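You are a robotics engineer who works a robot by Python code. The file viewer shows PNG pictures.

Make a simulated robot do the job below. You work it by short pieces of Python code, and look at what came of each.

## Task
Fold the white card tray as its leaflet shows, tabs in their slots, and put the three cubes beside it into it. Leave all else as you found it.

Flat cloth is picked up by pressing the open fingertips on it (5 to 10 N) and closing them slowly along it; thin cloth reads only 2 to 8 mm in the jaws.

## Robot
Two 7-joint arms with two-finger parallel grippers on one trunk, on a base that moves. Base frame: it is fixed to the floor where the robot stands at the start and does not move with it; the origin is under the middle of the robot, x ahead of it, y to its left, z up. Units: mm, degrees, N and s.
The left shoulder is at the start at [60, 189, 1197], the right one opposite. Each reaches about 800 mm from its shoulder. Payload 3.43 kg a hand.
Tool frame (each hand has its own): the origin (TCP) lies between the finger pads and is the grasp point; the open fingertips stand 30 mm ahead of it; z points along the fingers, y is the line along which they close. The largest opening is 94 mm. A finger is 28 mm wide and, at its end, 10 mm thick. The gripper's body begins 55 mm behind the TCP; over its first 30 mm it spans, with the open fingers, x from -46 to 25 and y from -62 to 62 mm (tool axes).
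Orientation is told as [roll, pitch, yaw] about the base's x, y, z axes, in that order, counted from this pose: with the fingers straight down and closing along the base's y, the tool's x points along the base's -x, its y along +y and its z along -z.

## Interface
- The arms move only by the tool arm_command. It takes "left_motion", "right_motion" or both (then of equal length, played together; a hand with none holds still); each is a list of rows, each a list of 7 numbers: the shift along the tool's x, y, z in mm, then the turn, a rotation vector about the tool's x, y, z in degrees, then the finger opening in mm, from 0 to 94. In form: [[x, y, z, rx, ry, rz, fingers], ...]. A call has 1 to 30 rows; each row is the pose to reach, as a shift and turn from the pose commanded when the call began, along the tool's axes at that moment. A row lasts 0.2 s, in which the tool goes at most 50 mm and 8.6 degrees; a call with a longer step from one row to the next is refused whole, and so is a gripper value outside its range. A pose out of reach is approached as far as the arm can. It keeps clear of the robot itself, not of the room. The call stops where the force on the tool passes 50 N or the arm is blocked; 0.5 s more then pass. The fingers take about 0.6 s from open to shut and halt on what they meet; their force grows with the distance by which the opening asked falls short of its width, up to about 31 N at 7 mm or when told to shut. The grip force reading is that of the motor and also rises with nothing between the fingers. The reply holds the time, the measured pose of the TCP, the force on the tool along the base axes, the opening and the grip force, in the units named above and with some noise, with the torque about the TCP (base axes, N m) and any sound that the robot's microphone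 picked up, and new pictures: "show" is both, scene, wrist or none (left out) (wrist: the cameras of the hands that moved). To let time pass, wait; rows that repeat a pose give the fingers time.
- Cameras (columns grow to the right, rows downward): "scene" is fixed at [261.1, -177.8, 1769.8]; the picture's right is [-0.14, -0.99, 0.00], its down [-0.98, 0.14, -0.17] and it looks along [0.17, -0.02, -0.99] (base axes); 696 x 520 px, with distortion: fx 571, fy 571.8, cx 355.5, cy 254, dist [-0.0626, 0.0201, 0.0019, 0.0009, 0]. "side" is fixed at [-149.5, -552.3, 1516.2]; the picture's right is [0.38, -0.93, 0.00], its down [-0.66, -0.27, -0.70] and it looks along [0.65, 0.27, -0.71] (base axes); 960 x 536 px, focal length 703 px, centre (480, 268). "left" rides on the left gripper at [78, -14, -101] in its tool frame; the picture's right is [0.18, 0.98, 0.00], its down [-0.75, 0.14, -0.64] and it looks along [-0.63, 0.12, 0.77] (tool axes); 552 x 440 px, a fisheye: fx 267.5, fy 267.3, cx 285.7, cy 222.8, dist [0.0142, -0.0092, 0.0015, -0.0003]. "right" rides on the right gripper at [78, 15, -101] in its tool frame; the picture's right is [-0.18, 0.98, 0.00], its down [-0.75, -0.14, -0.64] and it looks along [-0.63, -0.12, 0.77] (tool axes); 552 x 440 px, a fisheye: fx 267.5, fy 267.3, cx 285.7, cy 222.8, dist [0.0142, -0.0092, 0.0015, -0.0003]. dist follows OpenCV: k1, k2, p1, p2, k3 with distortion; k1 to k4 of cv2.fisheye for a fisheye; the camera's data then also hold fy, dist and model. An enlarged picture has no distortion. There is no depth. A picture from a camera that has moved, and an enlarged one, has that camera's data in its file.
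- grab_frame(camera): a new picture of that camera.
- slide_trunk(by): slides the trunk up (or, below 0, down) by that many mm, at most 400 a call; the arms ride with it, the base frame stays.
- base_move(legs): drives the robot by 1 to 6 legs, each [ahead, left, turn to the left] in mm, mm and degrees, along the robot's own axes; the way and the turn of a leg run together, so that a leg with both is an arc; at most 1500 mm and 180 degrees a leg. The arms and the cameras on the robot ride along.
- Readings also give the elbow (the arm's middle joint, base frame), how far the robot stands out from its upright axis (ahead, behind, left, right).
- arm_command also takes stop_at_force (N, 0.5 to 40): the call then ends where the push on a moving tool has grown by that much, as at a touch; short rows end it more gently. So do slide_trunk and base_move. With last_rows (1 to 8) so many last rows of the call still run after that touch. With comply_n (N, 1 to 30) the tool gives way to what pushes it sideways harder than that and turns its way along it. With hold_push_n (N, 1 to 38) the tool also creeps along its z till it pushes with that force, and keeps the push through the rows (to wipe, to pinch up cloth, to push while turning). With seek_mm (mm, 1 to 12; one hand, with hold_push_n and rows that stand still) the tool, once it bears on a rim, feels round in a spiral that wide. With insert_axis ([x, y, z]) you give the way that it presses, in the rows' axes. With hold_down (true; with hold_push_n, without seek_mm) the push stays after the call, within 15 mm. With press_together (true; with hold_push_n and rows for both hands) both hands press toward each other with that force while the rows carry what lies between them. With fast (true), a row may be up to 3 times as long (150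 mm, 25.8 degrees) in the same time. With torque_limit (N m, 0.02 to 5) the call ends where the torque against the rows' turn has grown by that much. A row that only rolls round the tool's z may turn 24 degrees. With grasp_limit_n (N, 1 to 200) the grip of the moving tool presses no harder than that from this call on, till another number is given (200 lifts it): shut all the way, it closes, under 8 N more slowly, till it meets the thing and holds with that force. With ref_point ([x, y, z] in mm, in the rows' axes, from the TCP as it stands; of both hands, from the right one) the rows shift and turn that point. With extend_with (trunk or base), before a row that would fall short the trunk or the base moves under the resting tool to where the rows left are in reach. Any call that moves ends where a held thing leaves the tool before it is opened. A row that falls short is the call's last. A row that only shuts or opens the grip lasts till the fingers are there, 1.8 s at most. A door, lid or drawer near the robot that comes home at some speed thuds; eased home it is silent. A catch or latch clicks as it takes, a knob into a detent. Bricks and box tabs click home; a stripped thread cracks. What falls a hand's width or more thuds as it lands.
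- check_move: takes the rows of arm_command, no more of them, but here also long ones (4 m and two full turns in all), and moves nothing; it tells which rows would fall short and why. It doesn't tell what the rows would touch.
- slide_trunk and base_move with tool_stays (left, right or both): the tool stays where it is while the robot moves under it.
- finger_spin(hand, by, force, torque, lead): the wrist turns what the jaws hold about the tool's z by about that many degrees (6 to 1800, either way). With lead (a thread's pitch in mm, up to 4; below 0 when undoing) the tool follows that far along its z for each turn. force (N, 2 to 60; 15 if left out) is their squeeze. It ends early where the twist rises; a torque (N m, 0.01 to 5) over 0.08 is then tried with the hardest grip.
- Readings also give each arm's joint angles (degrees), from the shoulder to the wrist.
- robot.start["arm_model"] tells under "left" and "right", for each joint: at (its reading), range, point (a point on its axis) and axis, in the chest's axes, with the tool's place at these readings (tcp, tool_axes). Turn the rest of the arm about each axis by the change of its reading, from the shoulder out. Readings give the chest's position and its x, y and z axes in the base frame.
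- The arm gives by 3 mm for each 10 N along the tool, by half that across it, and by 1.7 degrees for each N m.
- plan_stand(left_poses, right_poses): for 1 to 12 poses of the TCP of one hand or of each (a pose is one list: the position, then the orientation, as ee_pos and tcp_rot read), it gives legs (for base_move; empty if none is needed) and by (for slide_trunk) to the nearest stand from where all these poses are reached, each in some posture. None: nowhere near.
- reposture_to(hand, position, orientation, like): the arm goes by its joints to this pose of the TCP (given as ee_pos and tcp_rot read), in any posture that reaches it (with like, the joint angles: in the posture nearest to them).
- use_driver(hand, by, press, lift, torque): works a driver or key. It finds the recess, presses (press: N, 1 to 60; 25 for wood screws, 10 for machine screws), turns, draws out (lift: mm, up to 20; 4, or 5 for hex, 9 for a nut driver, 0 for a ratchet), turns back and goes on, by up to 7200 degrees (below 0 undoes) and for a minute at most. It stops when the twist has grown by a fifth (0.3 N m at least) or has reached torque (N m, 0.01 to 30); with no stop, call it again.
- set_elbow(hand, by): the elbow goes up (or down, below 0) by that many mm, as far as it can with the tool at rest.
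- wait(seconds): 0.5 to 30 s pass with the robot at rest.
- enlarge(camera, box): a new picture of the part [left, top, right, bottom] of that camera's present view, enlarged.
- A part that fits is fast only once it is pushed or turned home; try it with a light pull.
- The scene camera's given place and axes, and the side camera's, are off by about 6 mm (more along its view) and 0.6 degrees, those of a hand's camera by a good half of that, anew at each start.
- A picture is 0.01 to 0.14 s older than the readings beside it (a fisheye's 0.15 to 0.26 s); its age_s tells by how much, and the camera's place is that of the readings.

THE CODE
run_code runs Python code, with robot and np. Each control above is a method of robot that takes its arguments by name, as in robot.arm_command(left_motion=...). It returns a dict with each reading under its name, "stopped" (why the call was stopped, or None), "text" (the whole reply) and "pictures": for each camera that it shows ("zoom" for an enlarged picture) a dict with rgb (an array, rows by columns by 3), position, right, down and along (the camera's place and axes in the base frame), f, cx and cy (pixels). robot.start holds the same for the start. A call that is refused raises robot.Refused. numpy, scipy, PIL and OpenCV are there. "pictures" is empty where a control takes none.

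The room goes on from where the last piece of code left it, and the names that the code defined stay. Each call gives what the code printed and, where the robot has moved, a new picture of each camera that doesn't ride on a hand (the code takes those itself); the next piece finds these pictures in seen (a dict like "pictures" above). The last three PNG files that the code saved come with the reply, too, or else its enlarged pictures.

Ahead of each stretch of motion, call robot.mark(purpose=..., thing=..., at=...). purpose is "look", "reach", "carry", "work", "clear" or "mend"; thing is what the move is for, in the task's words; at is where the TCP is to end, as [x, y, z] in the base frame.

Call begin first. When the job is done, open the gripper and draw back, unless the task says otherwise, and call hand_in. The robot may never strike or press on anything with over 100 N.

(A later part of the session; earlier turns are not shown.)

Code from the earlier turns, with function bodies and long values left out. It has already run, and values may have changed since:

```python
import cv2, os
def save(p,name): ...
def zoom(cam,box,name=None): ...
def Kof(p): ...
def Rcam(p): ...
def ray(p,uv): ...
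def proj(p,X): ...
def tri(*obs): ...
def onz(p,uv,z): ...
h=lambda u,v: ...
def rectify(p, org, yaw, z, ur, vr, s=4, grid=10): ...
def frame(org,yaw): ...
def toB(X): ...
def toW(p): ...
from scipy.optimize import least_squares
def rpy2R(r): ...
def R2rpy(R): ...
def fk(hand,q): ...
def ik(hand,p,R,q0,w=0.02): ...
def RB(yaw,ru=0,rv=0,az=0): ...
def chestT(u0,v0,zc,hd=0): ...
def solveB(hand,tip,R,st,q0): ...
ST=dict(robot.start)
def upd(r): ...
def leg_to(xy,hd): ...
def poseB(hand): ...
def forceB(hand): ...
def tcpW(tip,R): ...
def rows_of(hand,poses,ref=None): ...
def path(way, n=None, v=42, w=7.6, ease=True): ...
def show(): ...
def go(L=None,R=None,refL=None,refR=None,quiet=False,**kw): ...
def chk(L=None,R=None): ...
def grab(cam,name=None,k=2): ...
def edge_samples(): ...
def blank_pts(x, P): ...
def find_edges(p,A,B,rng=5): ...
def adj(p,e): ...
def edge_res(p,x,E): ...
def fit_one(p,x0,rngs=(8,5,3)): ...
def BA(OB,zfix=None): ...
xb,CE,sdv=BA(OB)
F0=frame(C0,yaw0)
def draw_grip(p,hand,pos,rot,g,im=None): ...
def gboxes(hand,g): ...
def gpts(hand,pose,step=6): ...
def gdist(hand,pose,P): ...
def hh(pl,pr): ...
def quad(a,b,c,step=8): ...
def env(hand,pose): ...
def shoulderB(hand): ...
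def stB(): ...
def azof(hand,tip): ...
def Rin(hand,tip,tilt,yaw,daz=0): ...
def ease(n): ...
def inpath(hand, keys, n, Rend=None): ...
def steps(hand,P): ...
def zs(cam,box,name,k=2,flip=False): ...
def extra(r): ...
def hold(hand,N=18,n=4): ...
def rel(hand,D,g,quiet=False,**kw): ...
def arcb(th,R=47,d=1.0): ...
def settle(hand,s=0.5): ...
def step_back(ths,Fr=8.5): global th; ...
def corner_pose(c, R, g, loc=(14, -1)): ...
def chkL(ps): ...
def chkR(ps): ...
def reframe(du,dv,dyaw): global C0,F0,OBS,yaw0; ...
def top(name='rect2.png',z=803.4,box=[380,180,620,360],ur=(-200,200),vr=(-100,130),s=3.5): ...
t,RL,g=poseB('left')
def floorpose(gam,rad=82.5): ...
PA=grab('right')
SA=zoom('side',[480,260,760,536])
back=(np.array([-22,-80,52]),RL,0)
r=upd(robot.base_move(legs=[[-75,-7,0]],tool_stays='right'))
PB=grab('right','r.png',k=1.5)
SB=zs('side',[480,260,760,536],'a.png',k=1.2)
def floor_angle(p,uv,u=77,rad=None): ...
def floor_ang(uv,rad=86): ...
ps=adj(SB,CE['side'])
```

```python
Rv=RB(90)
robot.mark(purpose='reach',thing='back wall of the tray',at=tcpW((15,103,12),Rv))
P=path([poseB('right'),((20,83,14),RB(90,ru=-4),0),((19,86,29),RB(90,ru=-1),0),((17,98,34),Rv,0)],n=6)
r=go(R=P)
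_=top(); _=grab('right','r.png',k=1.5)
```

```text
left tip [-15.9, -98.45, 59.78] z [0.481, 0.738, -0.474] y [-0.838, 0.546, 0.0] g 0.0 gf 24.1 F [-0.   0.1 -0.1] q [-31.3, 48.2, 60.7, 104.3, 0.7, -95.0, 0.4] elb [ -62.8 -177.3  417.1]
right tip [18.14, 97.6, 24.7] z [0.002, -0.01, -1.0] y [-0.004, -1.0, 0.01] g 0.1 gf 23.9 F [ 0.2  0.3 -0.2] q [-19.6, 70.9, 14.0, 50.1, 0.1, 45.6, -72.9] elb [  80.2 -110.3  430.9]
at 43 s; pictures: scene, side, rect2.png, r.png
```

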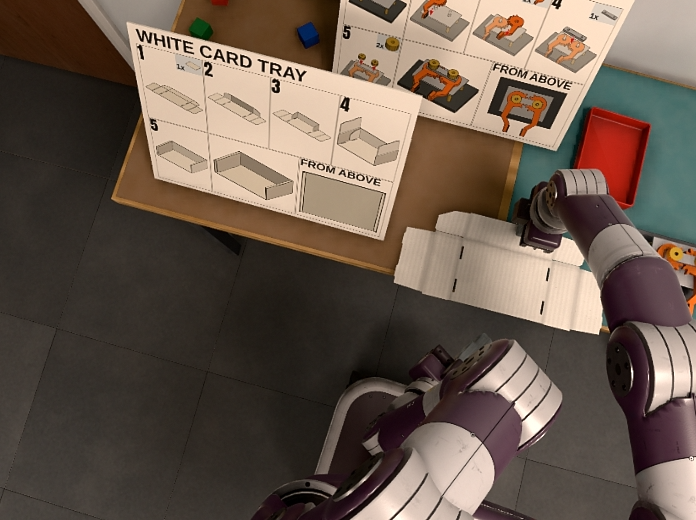

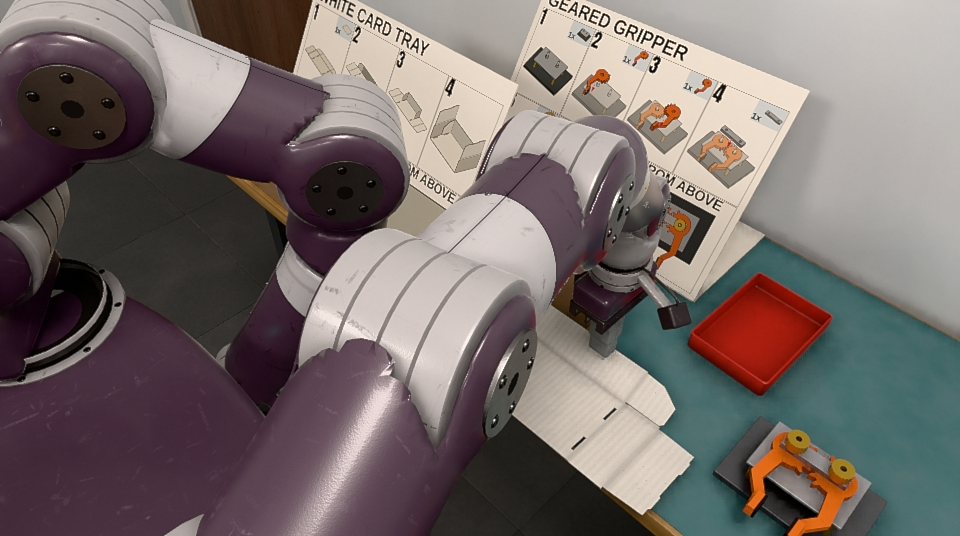

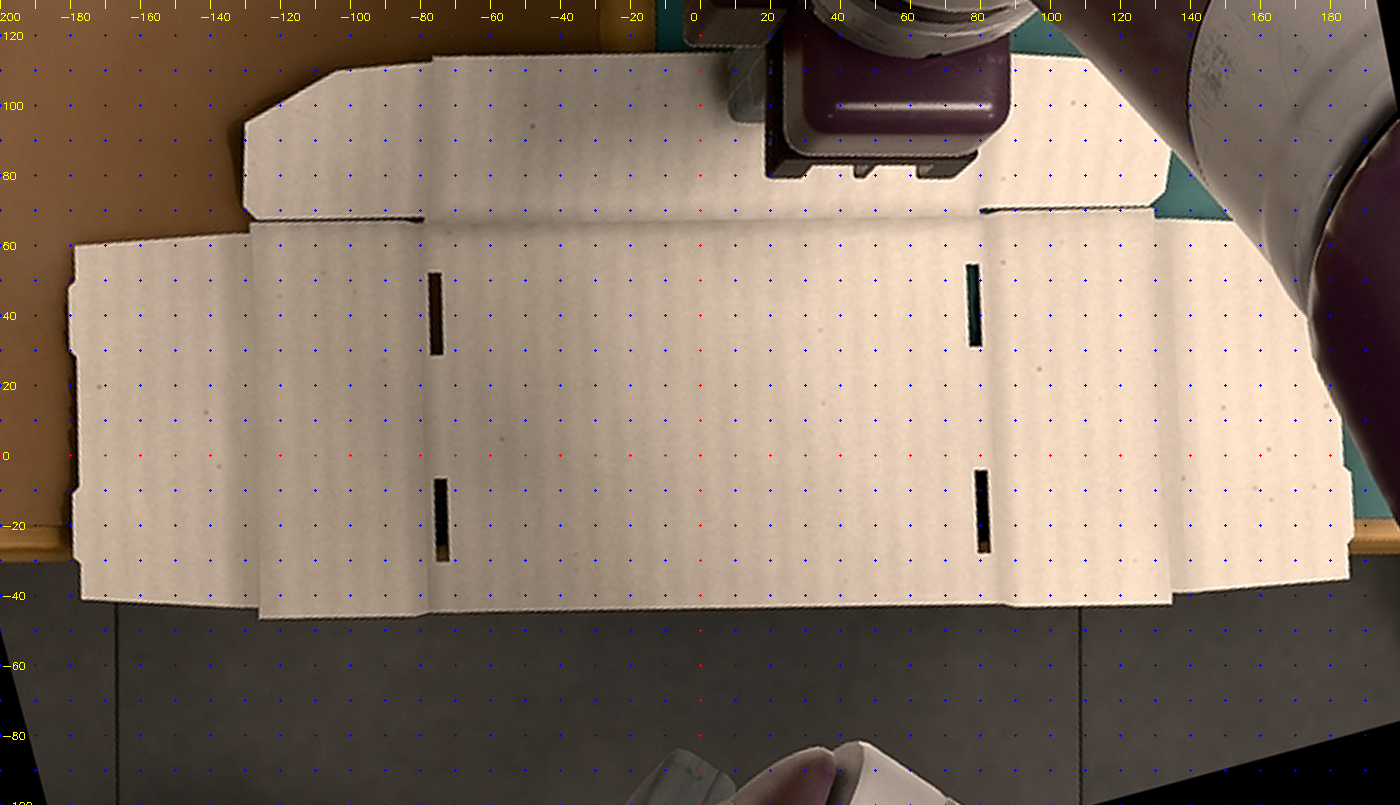

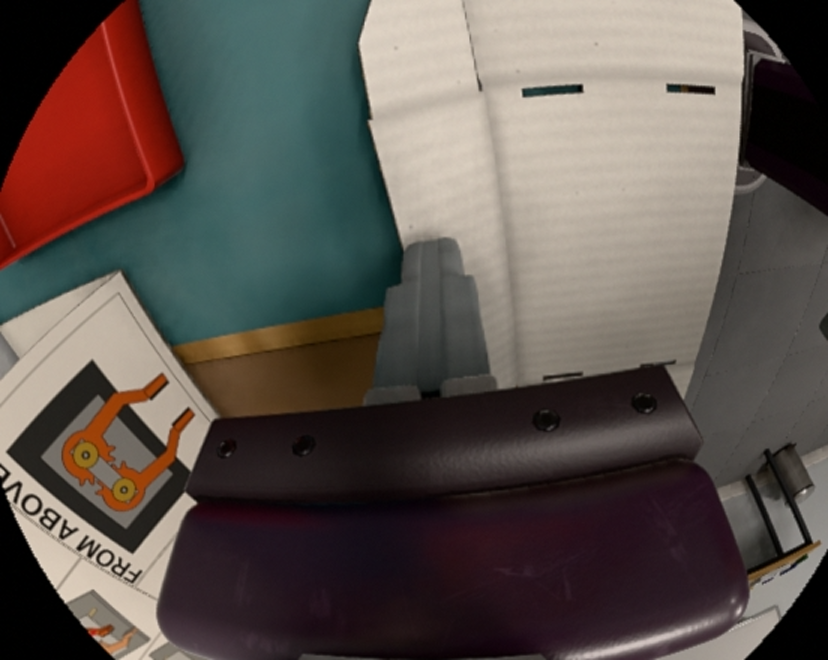

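```python
RH_L=RB(0,ru=62,az=-33)
Pr=path([poseB('right'),((17,98,35),Rv,0),((11,110,39),Rv,0),((5,121,31),Rv,0),((3,122,13),Rv,0)],n=6)
Pl=path([poseB('left'),((-15,-50,48),RH_L,0),((-14,2,24),RH_L,0)],n=6)
r=go(Pl,Pr)
_=top(); PB=grab('right','r.png',k=1.5); p=grab('left'); save(cv2.resize(p['rgb'][::-1,::-1],None,fx=1.5,fy=1.5),'lf.png')
```

```text
left tip [-14.23, -0.32, 23.38] z [0.481, 0.738, -0.474] y [-0.838, 0.546, 0.0] g 0.0 gf 24.0 F [-0.3  0.3  0.5] q [-17.8, 56.0, 50.8, 90.2, -11.4, -78.5, -3.8] elb [-109.3 -132.3  404.9]
right tip [2.64, 122.6, 12.5] z [-0.003, 0.002, -1.0] y [-0.003, -1.0, -0.002] g 0.1 gf 24.2 F [ 0.2 -0.4 -0.8] q [-20.4, 81.8, 7.2, 38.4, 0.1, 52.3, -72.1] elb [  76.9 -105.6  385.8]
at 45 s; pictures: scene, side, rect2.png, r.png, lf.png
```

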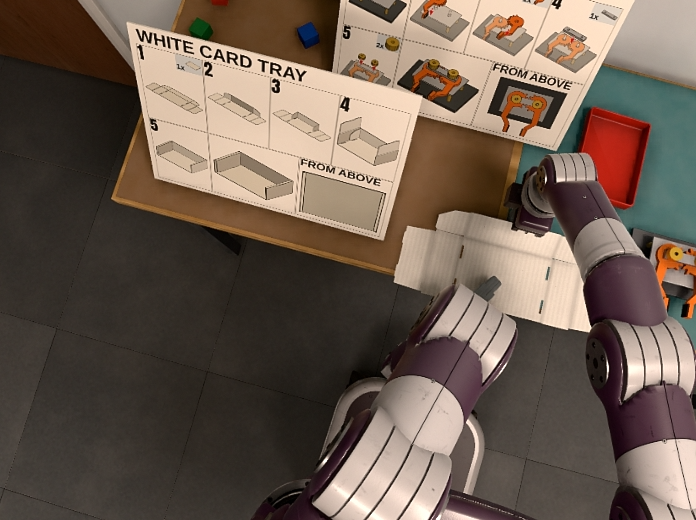

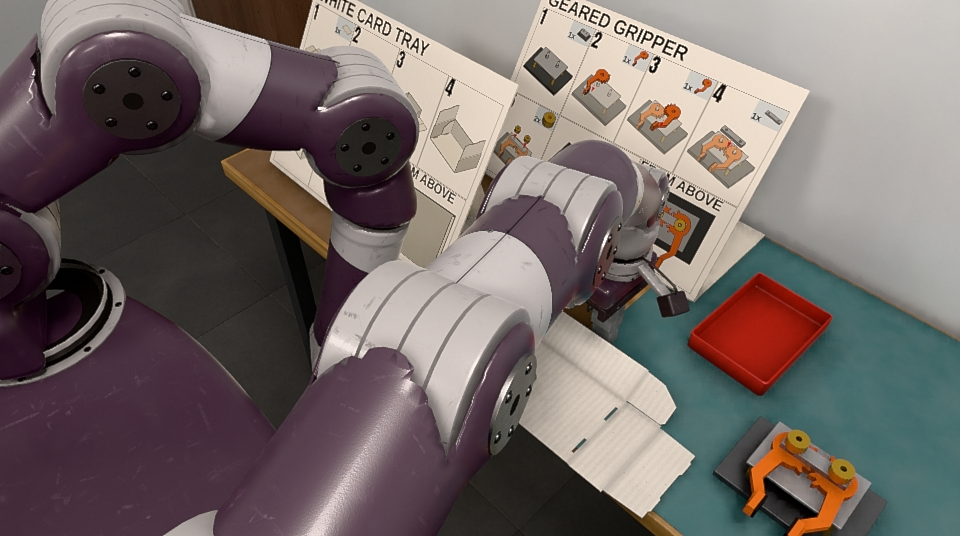

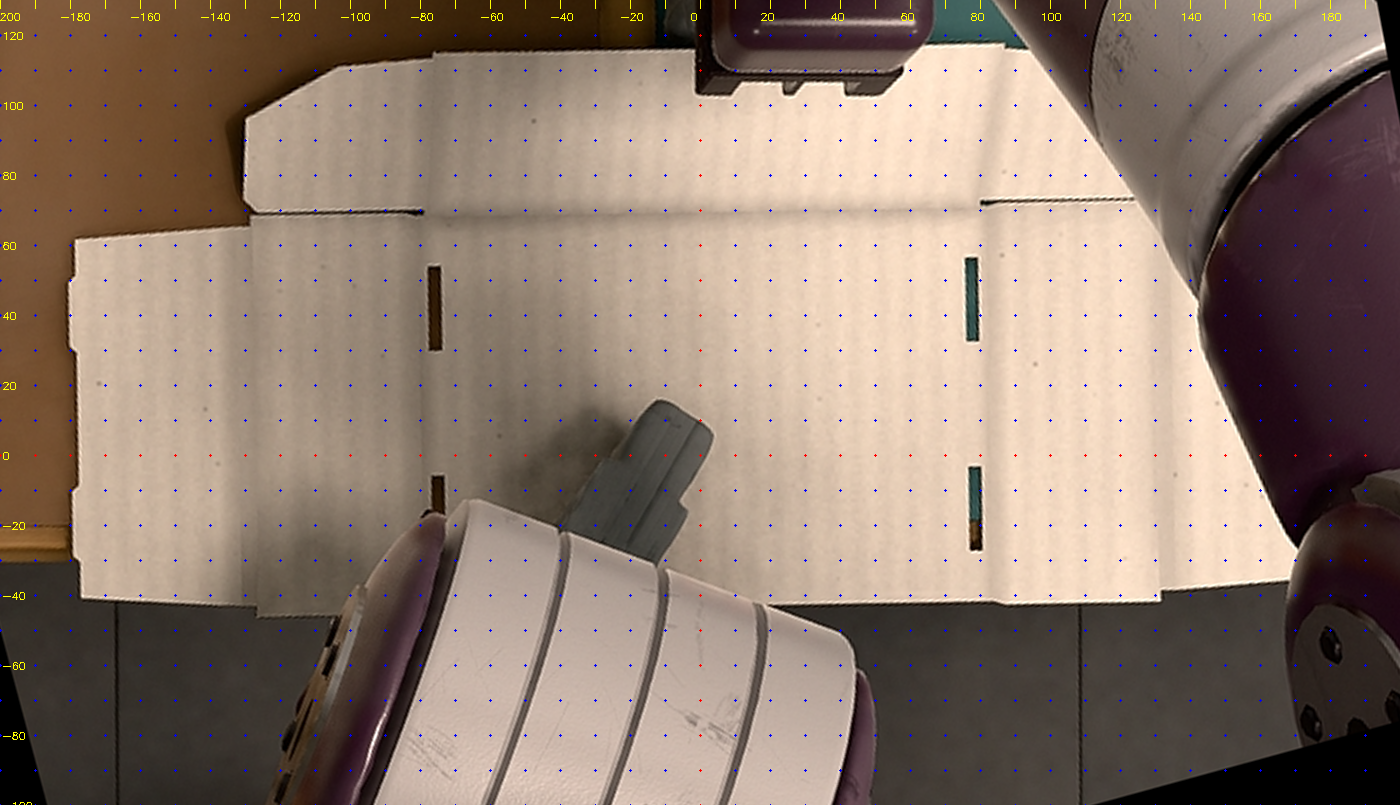

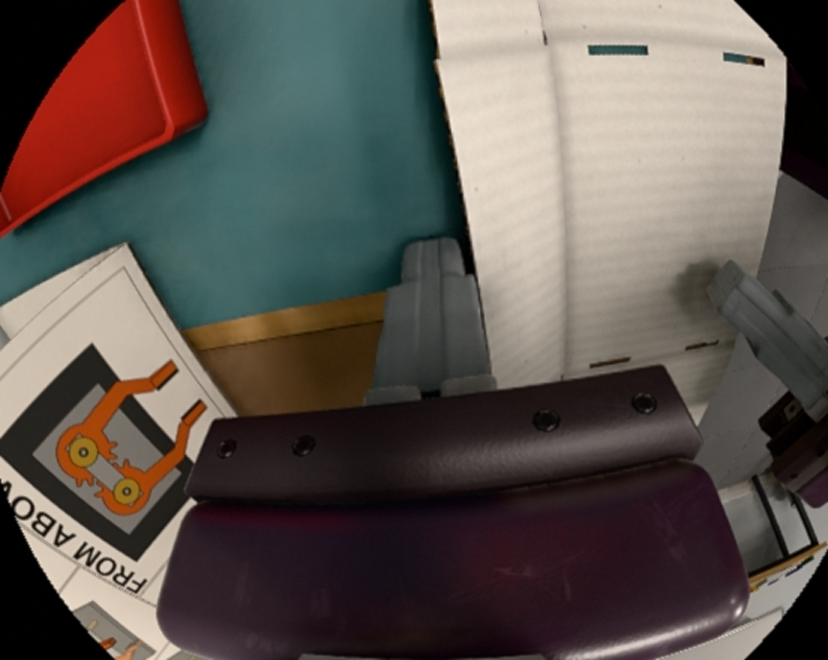

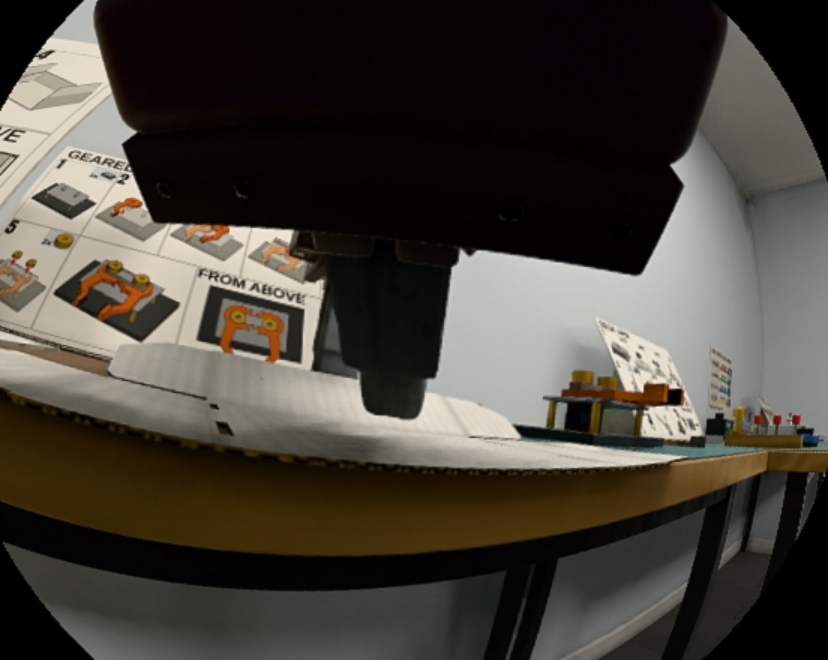

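```python
robot.mark(purpose='work',thing='white card tray floor (hold down)',at=tcpW((-14,7,13),RH_L))
r=go([((-14,3,21),RH_L,0),((-14,6,18.5),RH_L,0),((-14,7,16),RH_L,0)],[((2,118,12.5),Rv,0),((1.5,112,12.5),Rv,0),((1.5,108.5,12.5),Rv,0)],quiet=True)
r=hold('left',20,n=4)
_=top(); PB=grab('right','r.png',k=1.5)
```

```text
46.9 None []
left tip [-12.31, 8.54, 13.85] z [0.492, 0.752, -0.438] y [-0.837, 0.548, 0.002] g 0.0 gf 24.2 F [ 0.1 -0.7 21.3] q [-17.1, 60.1, 50.1, 85.8, -12.2, -79.5, -3.8] elb [-110.4 -130.4  387.9]
right tip [2.11, 108.41, 13.5] z [0.005, 0.005, -1.0] y [0.007, -1.0, -0.005] g 0.1 gf 24.2 F [0.7 1.5 0.2] q [-21.2, 77.3, 10.7, 43.5, -0.6, 48.3, -71.5] elb [  71.  -106.2  402.2]
at 47 s; pictures: scene, side, rect2.png, r.png
```

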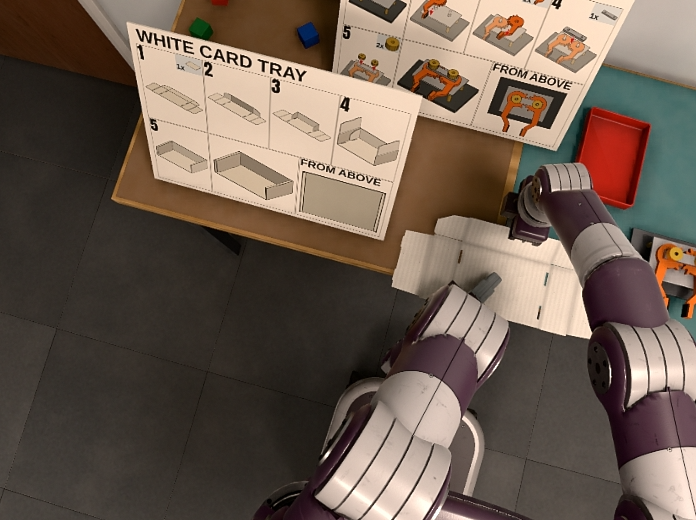

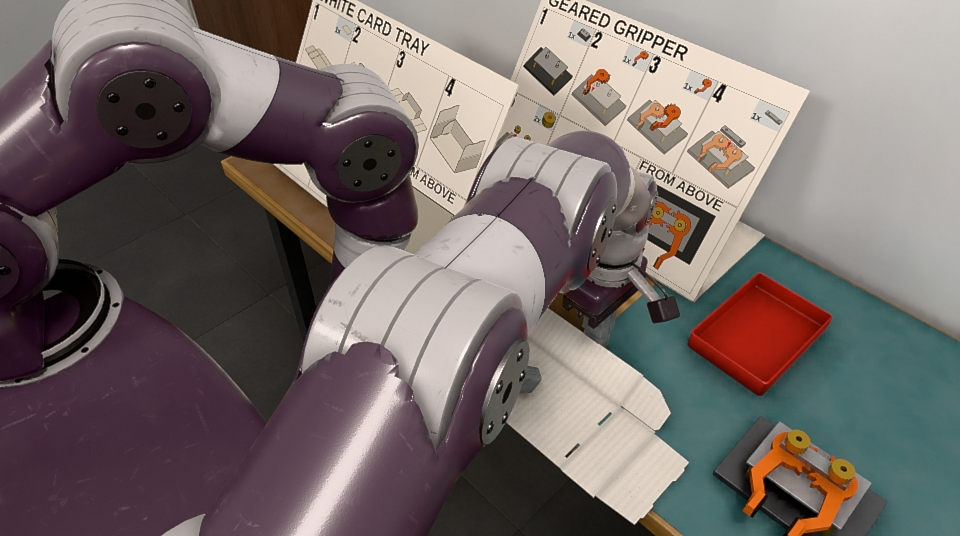

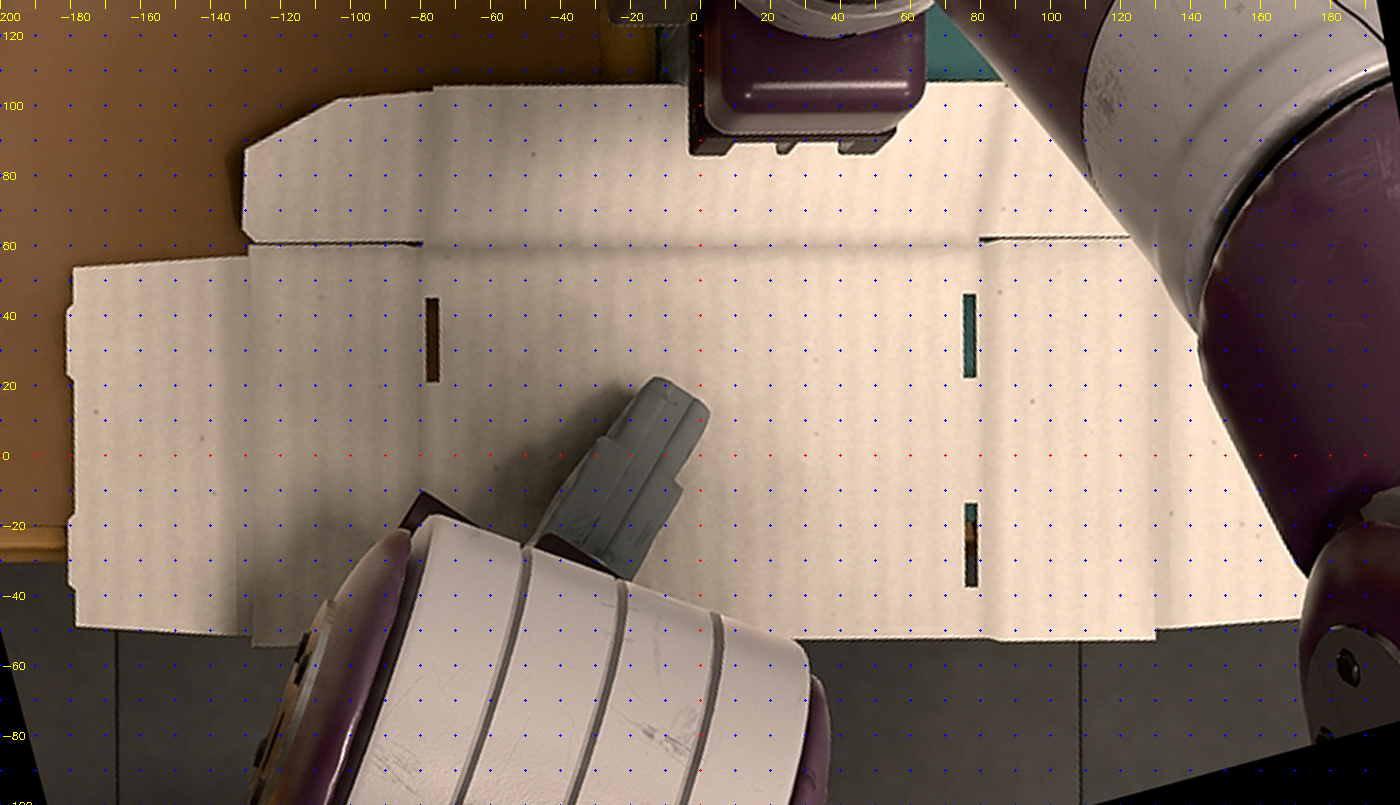

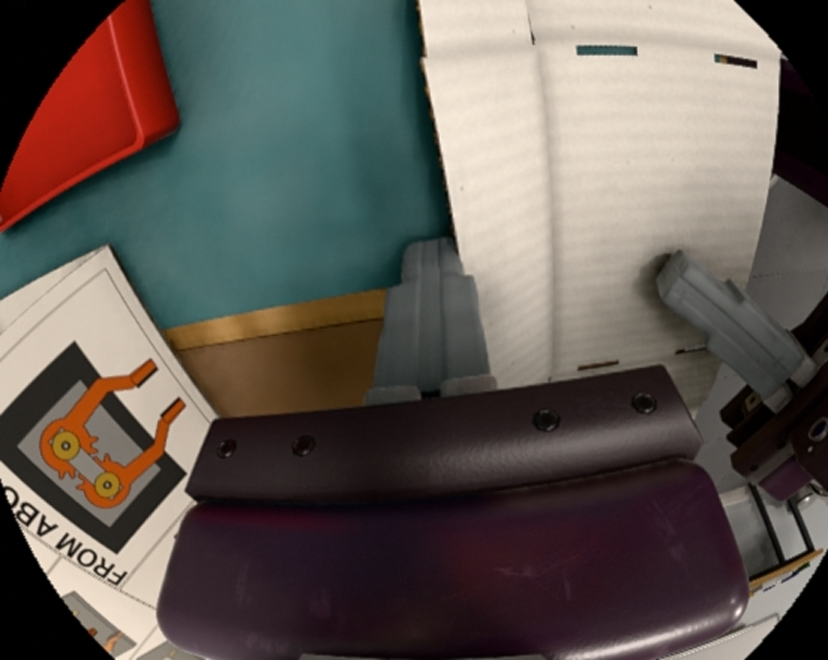

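```python
reframe(0.3,3.7,0.4)
VC=56.3
def wallpose(th,u=2,r=35):
    a=np.radians(th)
    if th<=90: return (np.array([u,VC+47*np.cos(a)+0.8+10,47*np.sin(a)+0.7-np.interp(th,[36,90],[14.5,12])]),Rv,0)
    k=np.sin(2*a)**2*1.0
    return (np.array([u,VC+r*np.cos(a)+(0.8-k)*np.sin(a)+9.5,0.7+r*np.sin(a)-(0.8-k)*np.cos(a)]),Rv,0)
def tray_polys(tb=0,eL=0,eR=0,sL=(0,0,0),sR=(0,0,0)):
    out={}; z0=1.0
    out['floor']=np.array([(-81.5,-56.3,z0),(81.5,-56.3,z0),(81.5,VC,z0),(-81.5,VC,z0)])
    a=np.radians(tb); up=np.array([0,np.cos(a),np.sin(a)]); nn=np.array([0,-np.sin(a),np.cos(a)]); O=np.array([0,VC,z0]); U=np.array([1.,0,0])
    out['back']=np.array([O+u*U+h*up for u,h in[(-79.2,0),(79.2,0),(79.2,47.3),(-79.2,47.3)]])
    for s,e,n in((-1,eL,'L'),(1,eR,'R')):
        d=s*U*np.cos(np.radians(e))+nn*np.sin(np.radians(e))
        out['ear'+n]=np.array([O+s*79.2*U+r*d+h*up for r,h in[(0,2.4),(47.8,2.4),(51.6,6.2),(51.6,29.9),(26.8,44),(0,45.7)]])
    for s,an,n in((-1,sL,'L'),(1,sR,'R')):
        c=np.radians(np.cumsum(an)); D=[np.array([s*np.cos(x),0,np.sin(x)]) for x in c]; V=np.array([0,1.,0])
        p0=np.array([s*81.5,0,z0]); p1=p0+47.1*D[0]; p2=p1+5.3*D[1]
        out['wall'+n]=np.array([p0-57*V,p1-57*V,p1+57*V,p0+57*V]); out['spine'+n]=np.array([p1-54*V,p2-54*V,p2+54*V,p1+54*V])
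        out['flap'+n]=np.array([p2+l*D[2]+v*V for l,v in[(0,-54),(44.8,-51),(44.8,-41),(46.8,-39),(46.8,-21),(44.8,-19),(44.8,19),(46.8,21),(46.8,39),(44.8,41),(44.8,51),(0,54)]])
    return out
def overlay(p,cam,polys,k=1.5,flip=False,name=None):
    q=adj(p,CE[cam]); im=cv2.resize(p['rgb'],None,fx=k,fy=k,interpolation=cv2.INTER_CUBIC)
    for P in polys.values():
        PP=np.vstack([np.linspace(P[i],P[(i+1)%len(P)],8) for i in range(len(P))]); px=(proj(q,toW(PP))+.5)*k-.5
        cv2.polylines(im,[np.round(px*16).astype(np.int32)],True,(0,255,0),1,cv2.LINE_AA,4)
    if flip: im=im[::-1,::-1].copy()
    if name: save(im,name)
    return im
robot.mark(purpose='work',thing='back wall of the tray (fold up)',at=tcpW(*wallpose(140)[:2]))
print(hh(poseB('left'),wallpose(140,u=8)))
r=go(R=[wallpose(t,u=np.interp(t,[40,140],[2,8])) for t in(44,58,74,90,106,121,133,140)])
PA=grab('right')
r=go(R=[wallpose(t,u=8) for t in(130,112,92,76,66)])
PB=grab('right')
_=overlay(PA,'right',tray_polys(140),name='a.png'); _=overlay(PB,'right',tray_polys(85),name='b.png')
```

```text
(18, 'tip', 'tip')
left tip [-12.63, 5.49, 13.75] z [0.496, 0.75, -0.438] y [-0.834, 0.552, 0.002] g 0.0 gf 24.1 F [-0.1  0.2 21.1] q [-17.1, 60.1, 50.1, 85.7, -12.2, -79.5, -3.8] elb [-115.  -134.1  387.3]
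right tip [5.45, 39.99, 23.7] z [-0.003, 0.009, -1.0] y [-0.002, -1.0, -0.009] g 0.1 gf 24.5 F [-2.5  3.7  2.7] q [-22.8, 58.7, 23.4, 64.2, 0.2, 33.2, -70.3] elb [  69.1 -129.1  465.1]
left tip [-12.63, 4.94, 13.8] z [0.495, 0.749, -0.44] y [-0.834, 0.552, 0.002] g 0.0 gf 24.5 F [ 0.   0.  20.5] q [-17.1, 60.0, 50.1, 85.8, -12.2, -79.5, -3.8] elb [-115.2 -134.   386.4]
right tip [9.1, 84.13, 28.7] z [-0.002, -0.012, -1.0] y [-0.002, -1.0, 0.012] g 0.1 gf 24.5 F [0.2 0.2 0.1] q [-20.8, 68.6, 15.5, 51.9, 0.3, 44.7, -72.5] elb [  73.6 -118.2  434.1]
at 50 s; pictures: scene, side, a.png, b.png
```

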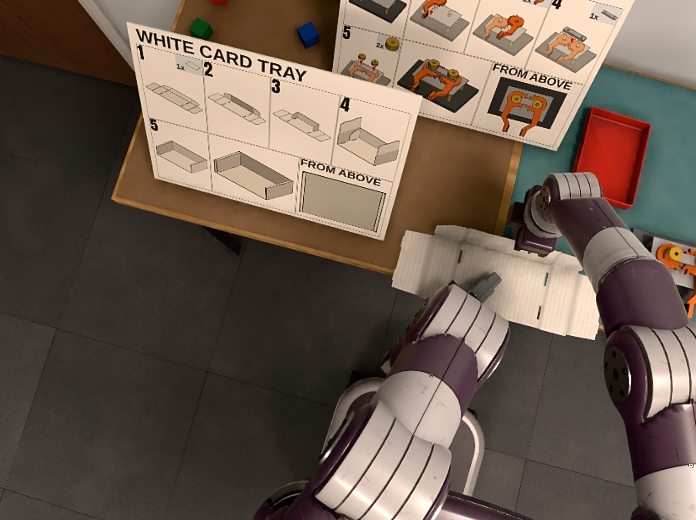

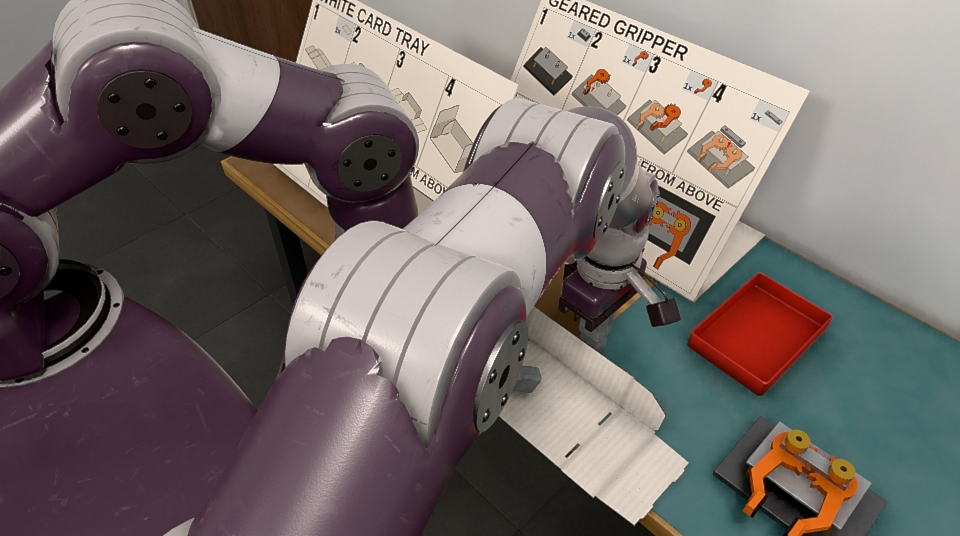

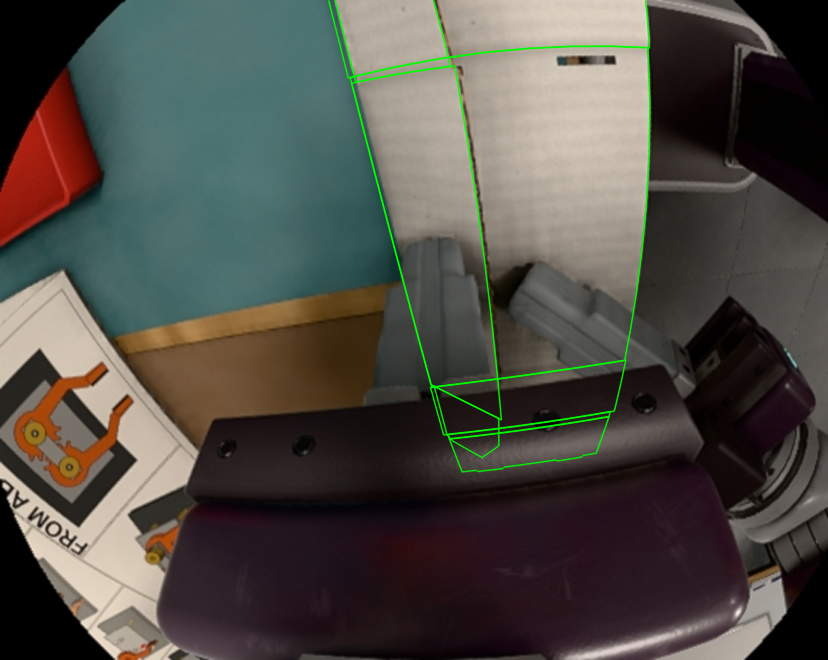

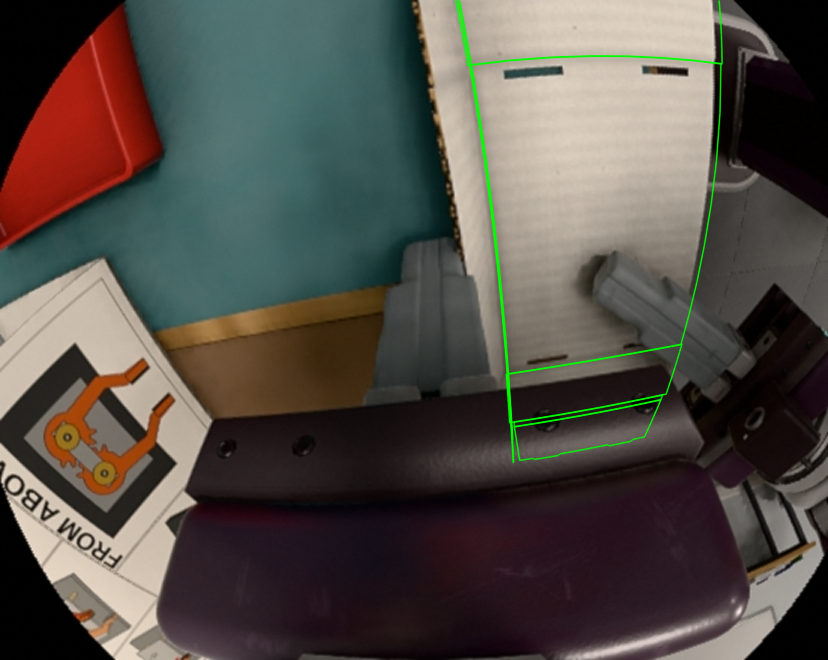

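```python
p0=zoom('right',[250,120,370,240])
r=go(R=[wallpose(t,u=8) for t in(76,94,113,128,139,145)],quiet=True)
def perp(th,hand='right'):
    F=np.array(ST[hand+'_mean force'])@F0; a=np.radians(th); return F[1]*np.sin(a)-F[2]*np.cos(a)
vals=[]
for i in range(4):
    settle('right',0.6); vals.append(perp(145)); print(vals[-1])
    if i>0 and vals[-1]<0.8*vals[0]: break
PA=grab('right'); _=overlay(PA,'right',tray_polys(145),name='a.png'); save(p0,'b.png')
```

```text
settled right [ 8.3 37.9 22.3] g 0.1 F [1.3 3.9 4.1] mean [1.22, 3.5, 3.79] T [0.06, -0.04, 0.02] []
5.109295434953161
  settled right [ 8.3 37.8 22.2] g 0.1 F [1.2 4.1 4.1] mean [0.6, 3.23, 3.6] T [0.04, -0.01, 0.03] []
4.80350005381055
  settled right [ 8.3 37.7 22.1] g 0.1 F [1.  2.7 3.4] mean [0.87, 3.22, 3.28] T [0.08, -0.02, 0.0] []
4.531801212799694
  settled right [ 8.3 37.7 22.1] g 0.1 F [2.2 3.6 3.1] mean [0.98, 2.91, 3.26] T [0.05, -0.02, 0.03] []
4.336702523698168
at 54 s; pictures: scene, side, a.png, b.png
```

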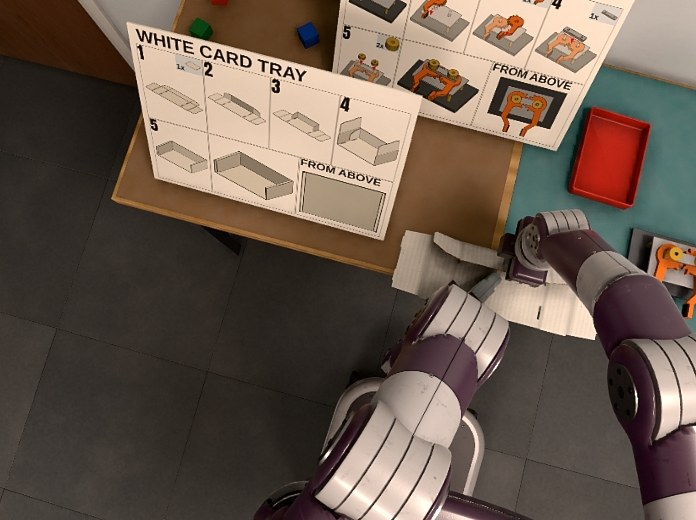

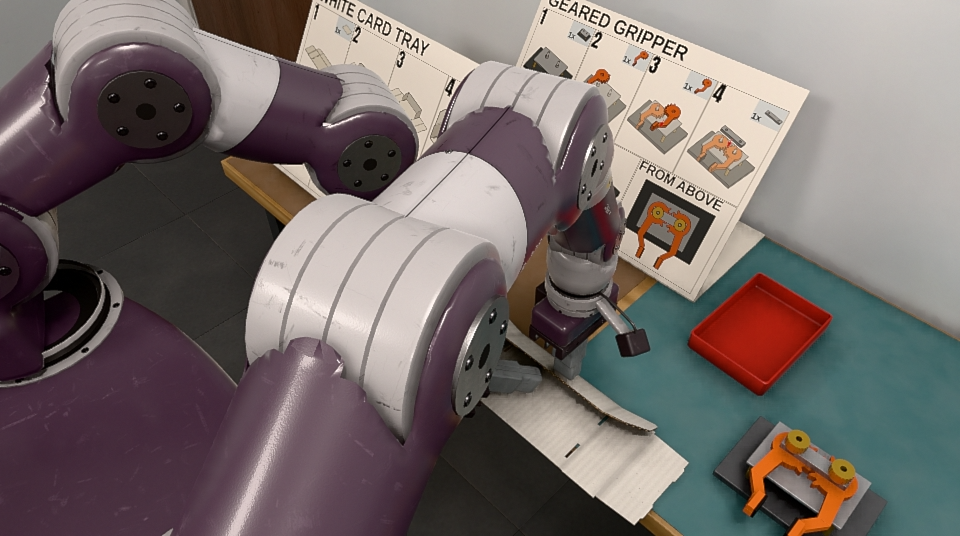

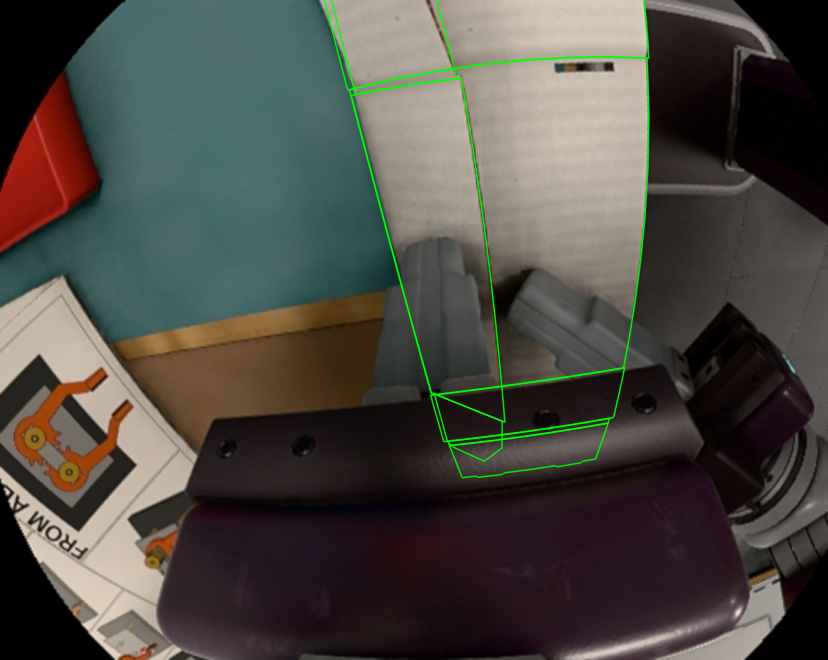

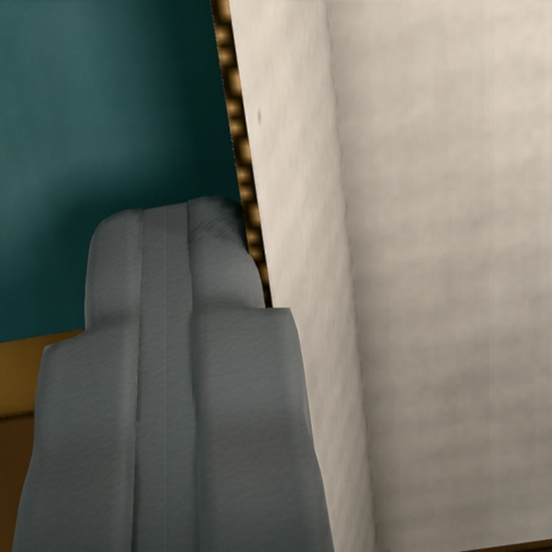

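```python
_=zs('side',[530,350,700,500],'a.png',k=1.2); _=zs('scene',[400,210,516,300],'b.png',k=1.5); _=zs('left',[300,110,520,290],'c.png',flip=True,k=2)
```

```text
at 54 s; pictures: a.png, b.png, c.png
```

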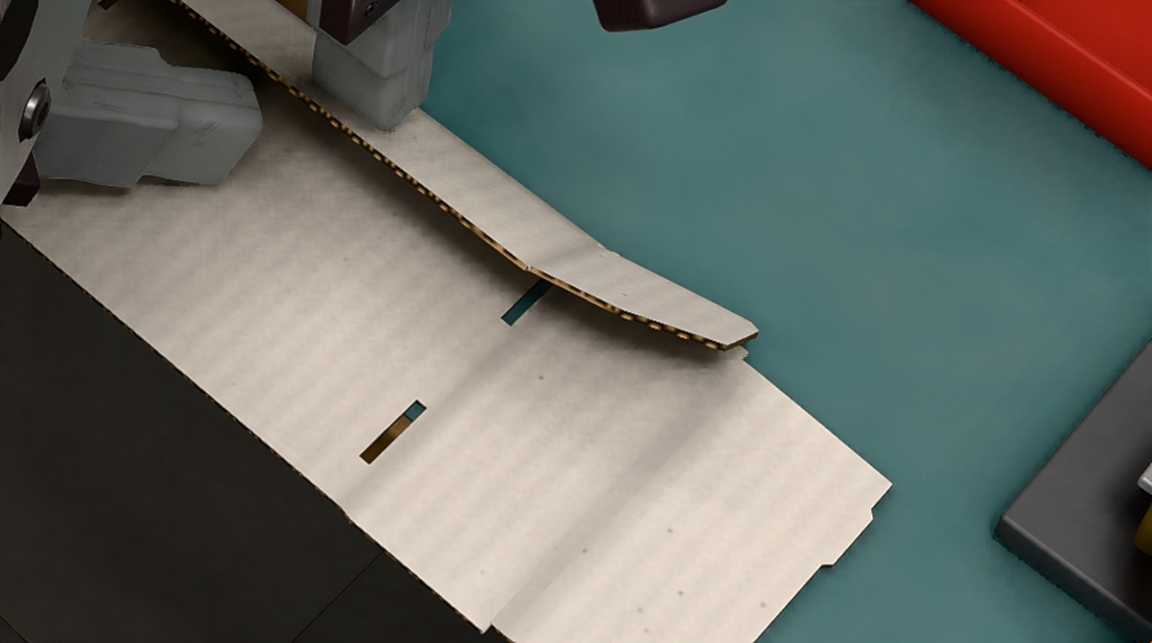

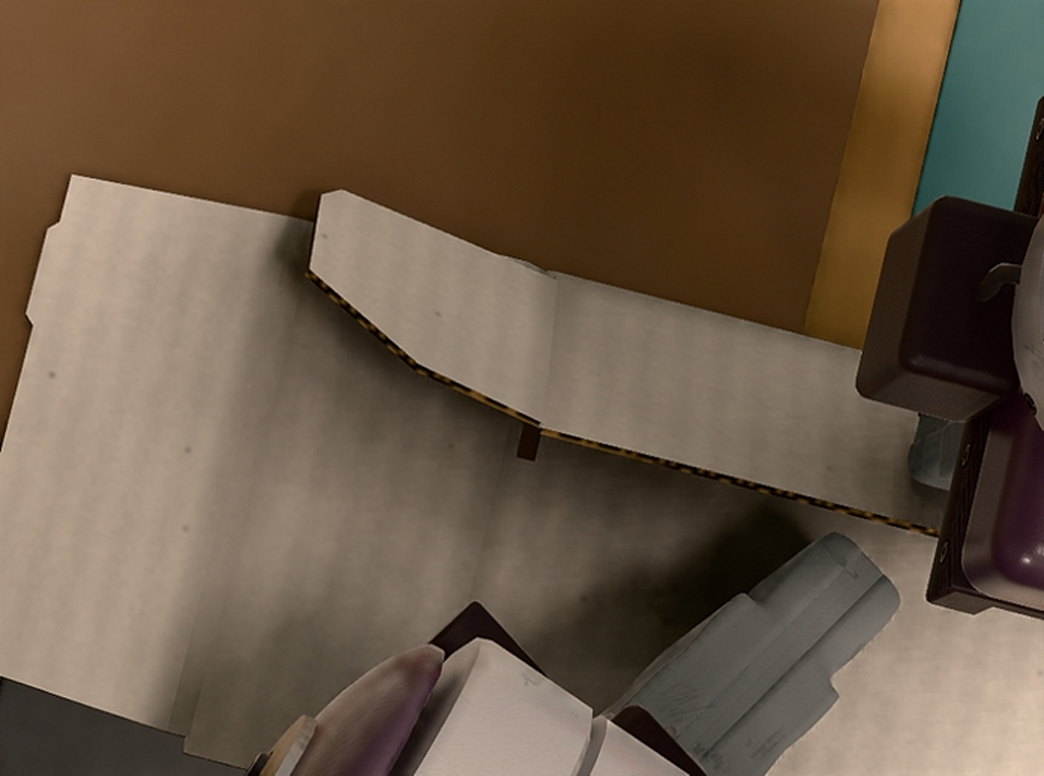

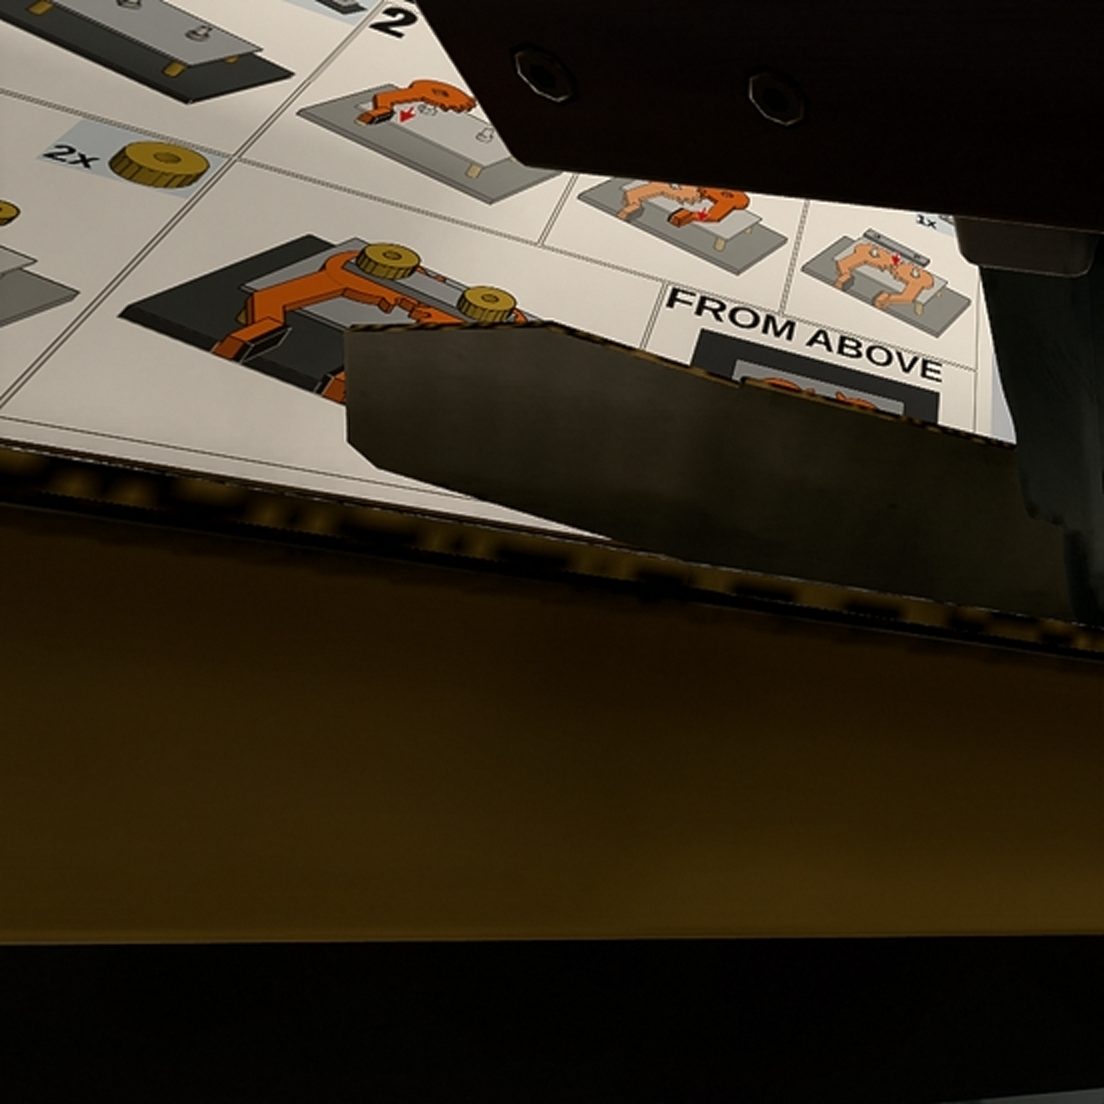

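```python
for i in range(7):
    settle('right',1.0); vals.append(perp(145)); print(round(vals[-1],2))
    if vals[-1]<3.65: break
```

```text
settled right [ 8.3 37.7 22.1] g 0.1 F [-0.2  3.4  3.2] mean [0.57, 3.17, 3.29] T [0.07, -0.03, 0.01] []
4.51
  settled right [ 8.3 37.6 22.1] g 0.1 F [1.3 3.1 3.4] mean [0.88, 3.17, 3.28] T [0.04, -0.05, 0.02] []
4.5
  settled right [ 8.3 37.6 22.1] g 0.1 F [1.2 2.8 3.6] mean [0.79, 2.9, 3.23] T [0.1, -0.05, 0.04] []
4.31
  settled right [ 8.2 37.5 22.1] g 0.1 F [1.2 2.7 4. ] mean [0.72, 2.98, 3.12] T [0.07, -0.0, 0.0] []
4.26
  settled right [ 8.2 37.5 22.1] g 0.1 F [1.3 3.1 3.9] mean [0.41, 2.85, 3.08] T [0.03, -0.03, -0.02] []
4.16
  settled right [ 8.2 37.5 22.1] g 0.1 F [0.1 2.8 2.9] mean [0.61, 2.79, 3.24] T [0.07, -0.04, 0.01] []
4.25
  settled right [ 8.2 37.5 22.1] g 0.1 F [1.6 2.9 3.3] mean [0.47, 2.58, 3.06] T [0.04, -0.0, 0.05] []
3.99
at 61 s; pictures: scene, side
```

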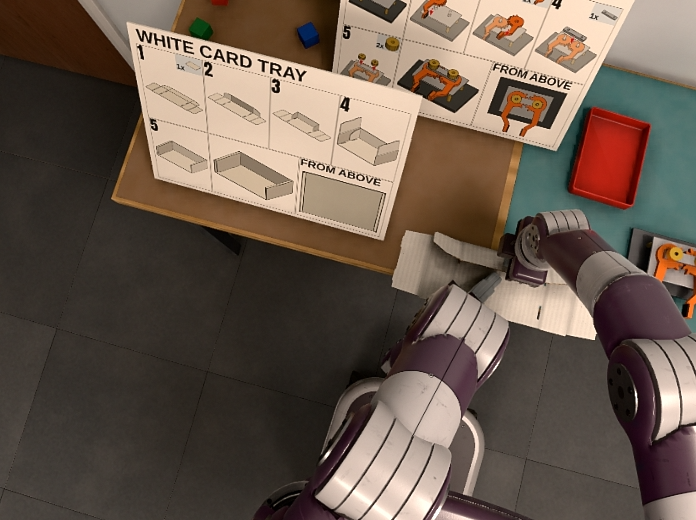

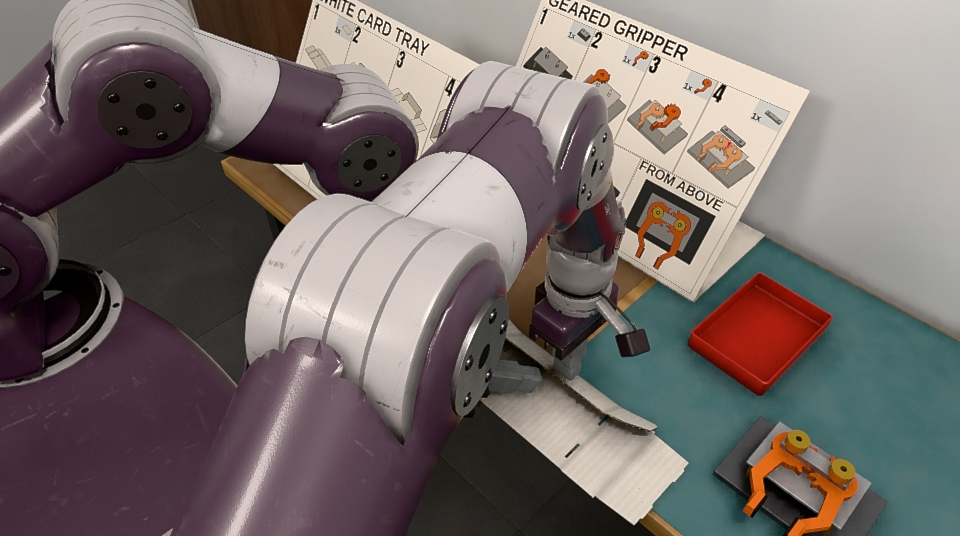

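```python
r=go(R=[wallpose(t,u=8) for t in(135,116,95)]+[((8,80,32),Rv,0),((8,90,28),Rv,0)])
PB=grab('right'); Sd=zoom('side',[530,330,730,500]); Sc=zoom('scene',[400,200,600,350])
_=overlay(PB,'right',tray_polys(75),name='a.png'); _=overlay(Sd,'side',tray_polys(75),k=1.2,name='b.png'); _=overlay(Sc,'scene',tray_polys(75),name='c.png')
```

```text
left tip [-12.58, 5.07, 13.8] z [0.495, 0.749, -0.44] y [-0.834, 0.552, 0.002] g 0.0 gf 24.1 F [ 0.2  0.2 19.9] q [-17.1, 60.0, 50.1, 85.8, -12.2, -79.5, -3.8] elb [-115.7 -134.2  386. ]
right tip [8.59, 88.73, 27.3] z [0.003, -0.005, -1.0] y [-0.002, -1.0, 0.005] g 0.1 gf 24.2 F [-0.3 -0.3 -0.5] q [-20.8, 70.0, 14.8, 50.3, -0.2, 45.3, -72.1] elb [  73.4 -114.6  431. ]
at 63 s; pictures: scene, side, a.png, b.png, c.png
```

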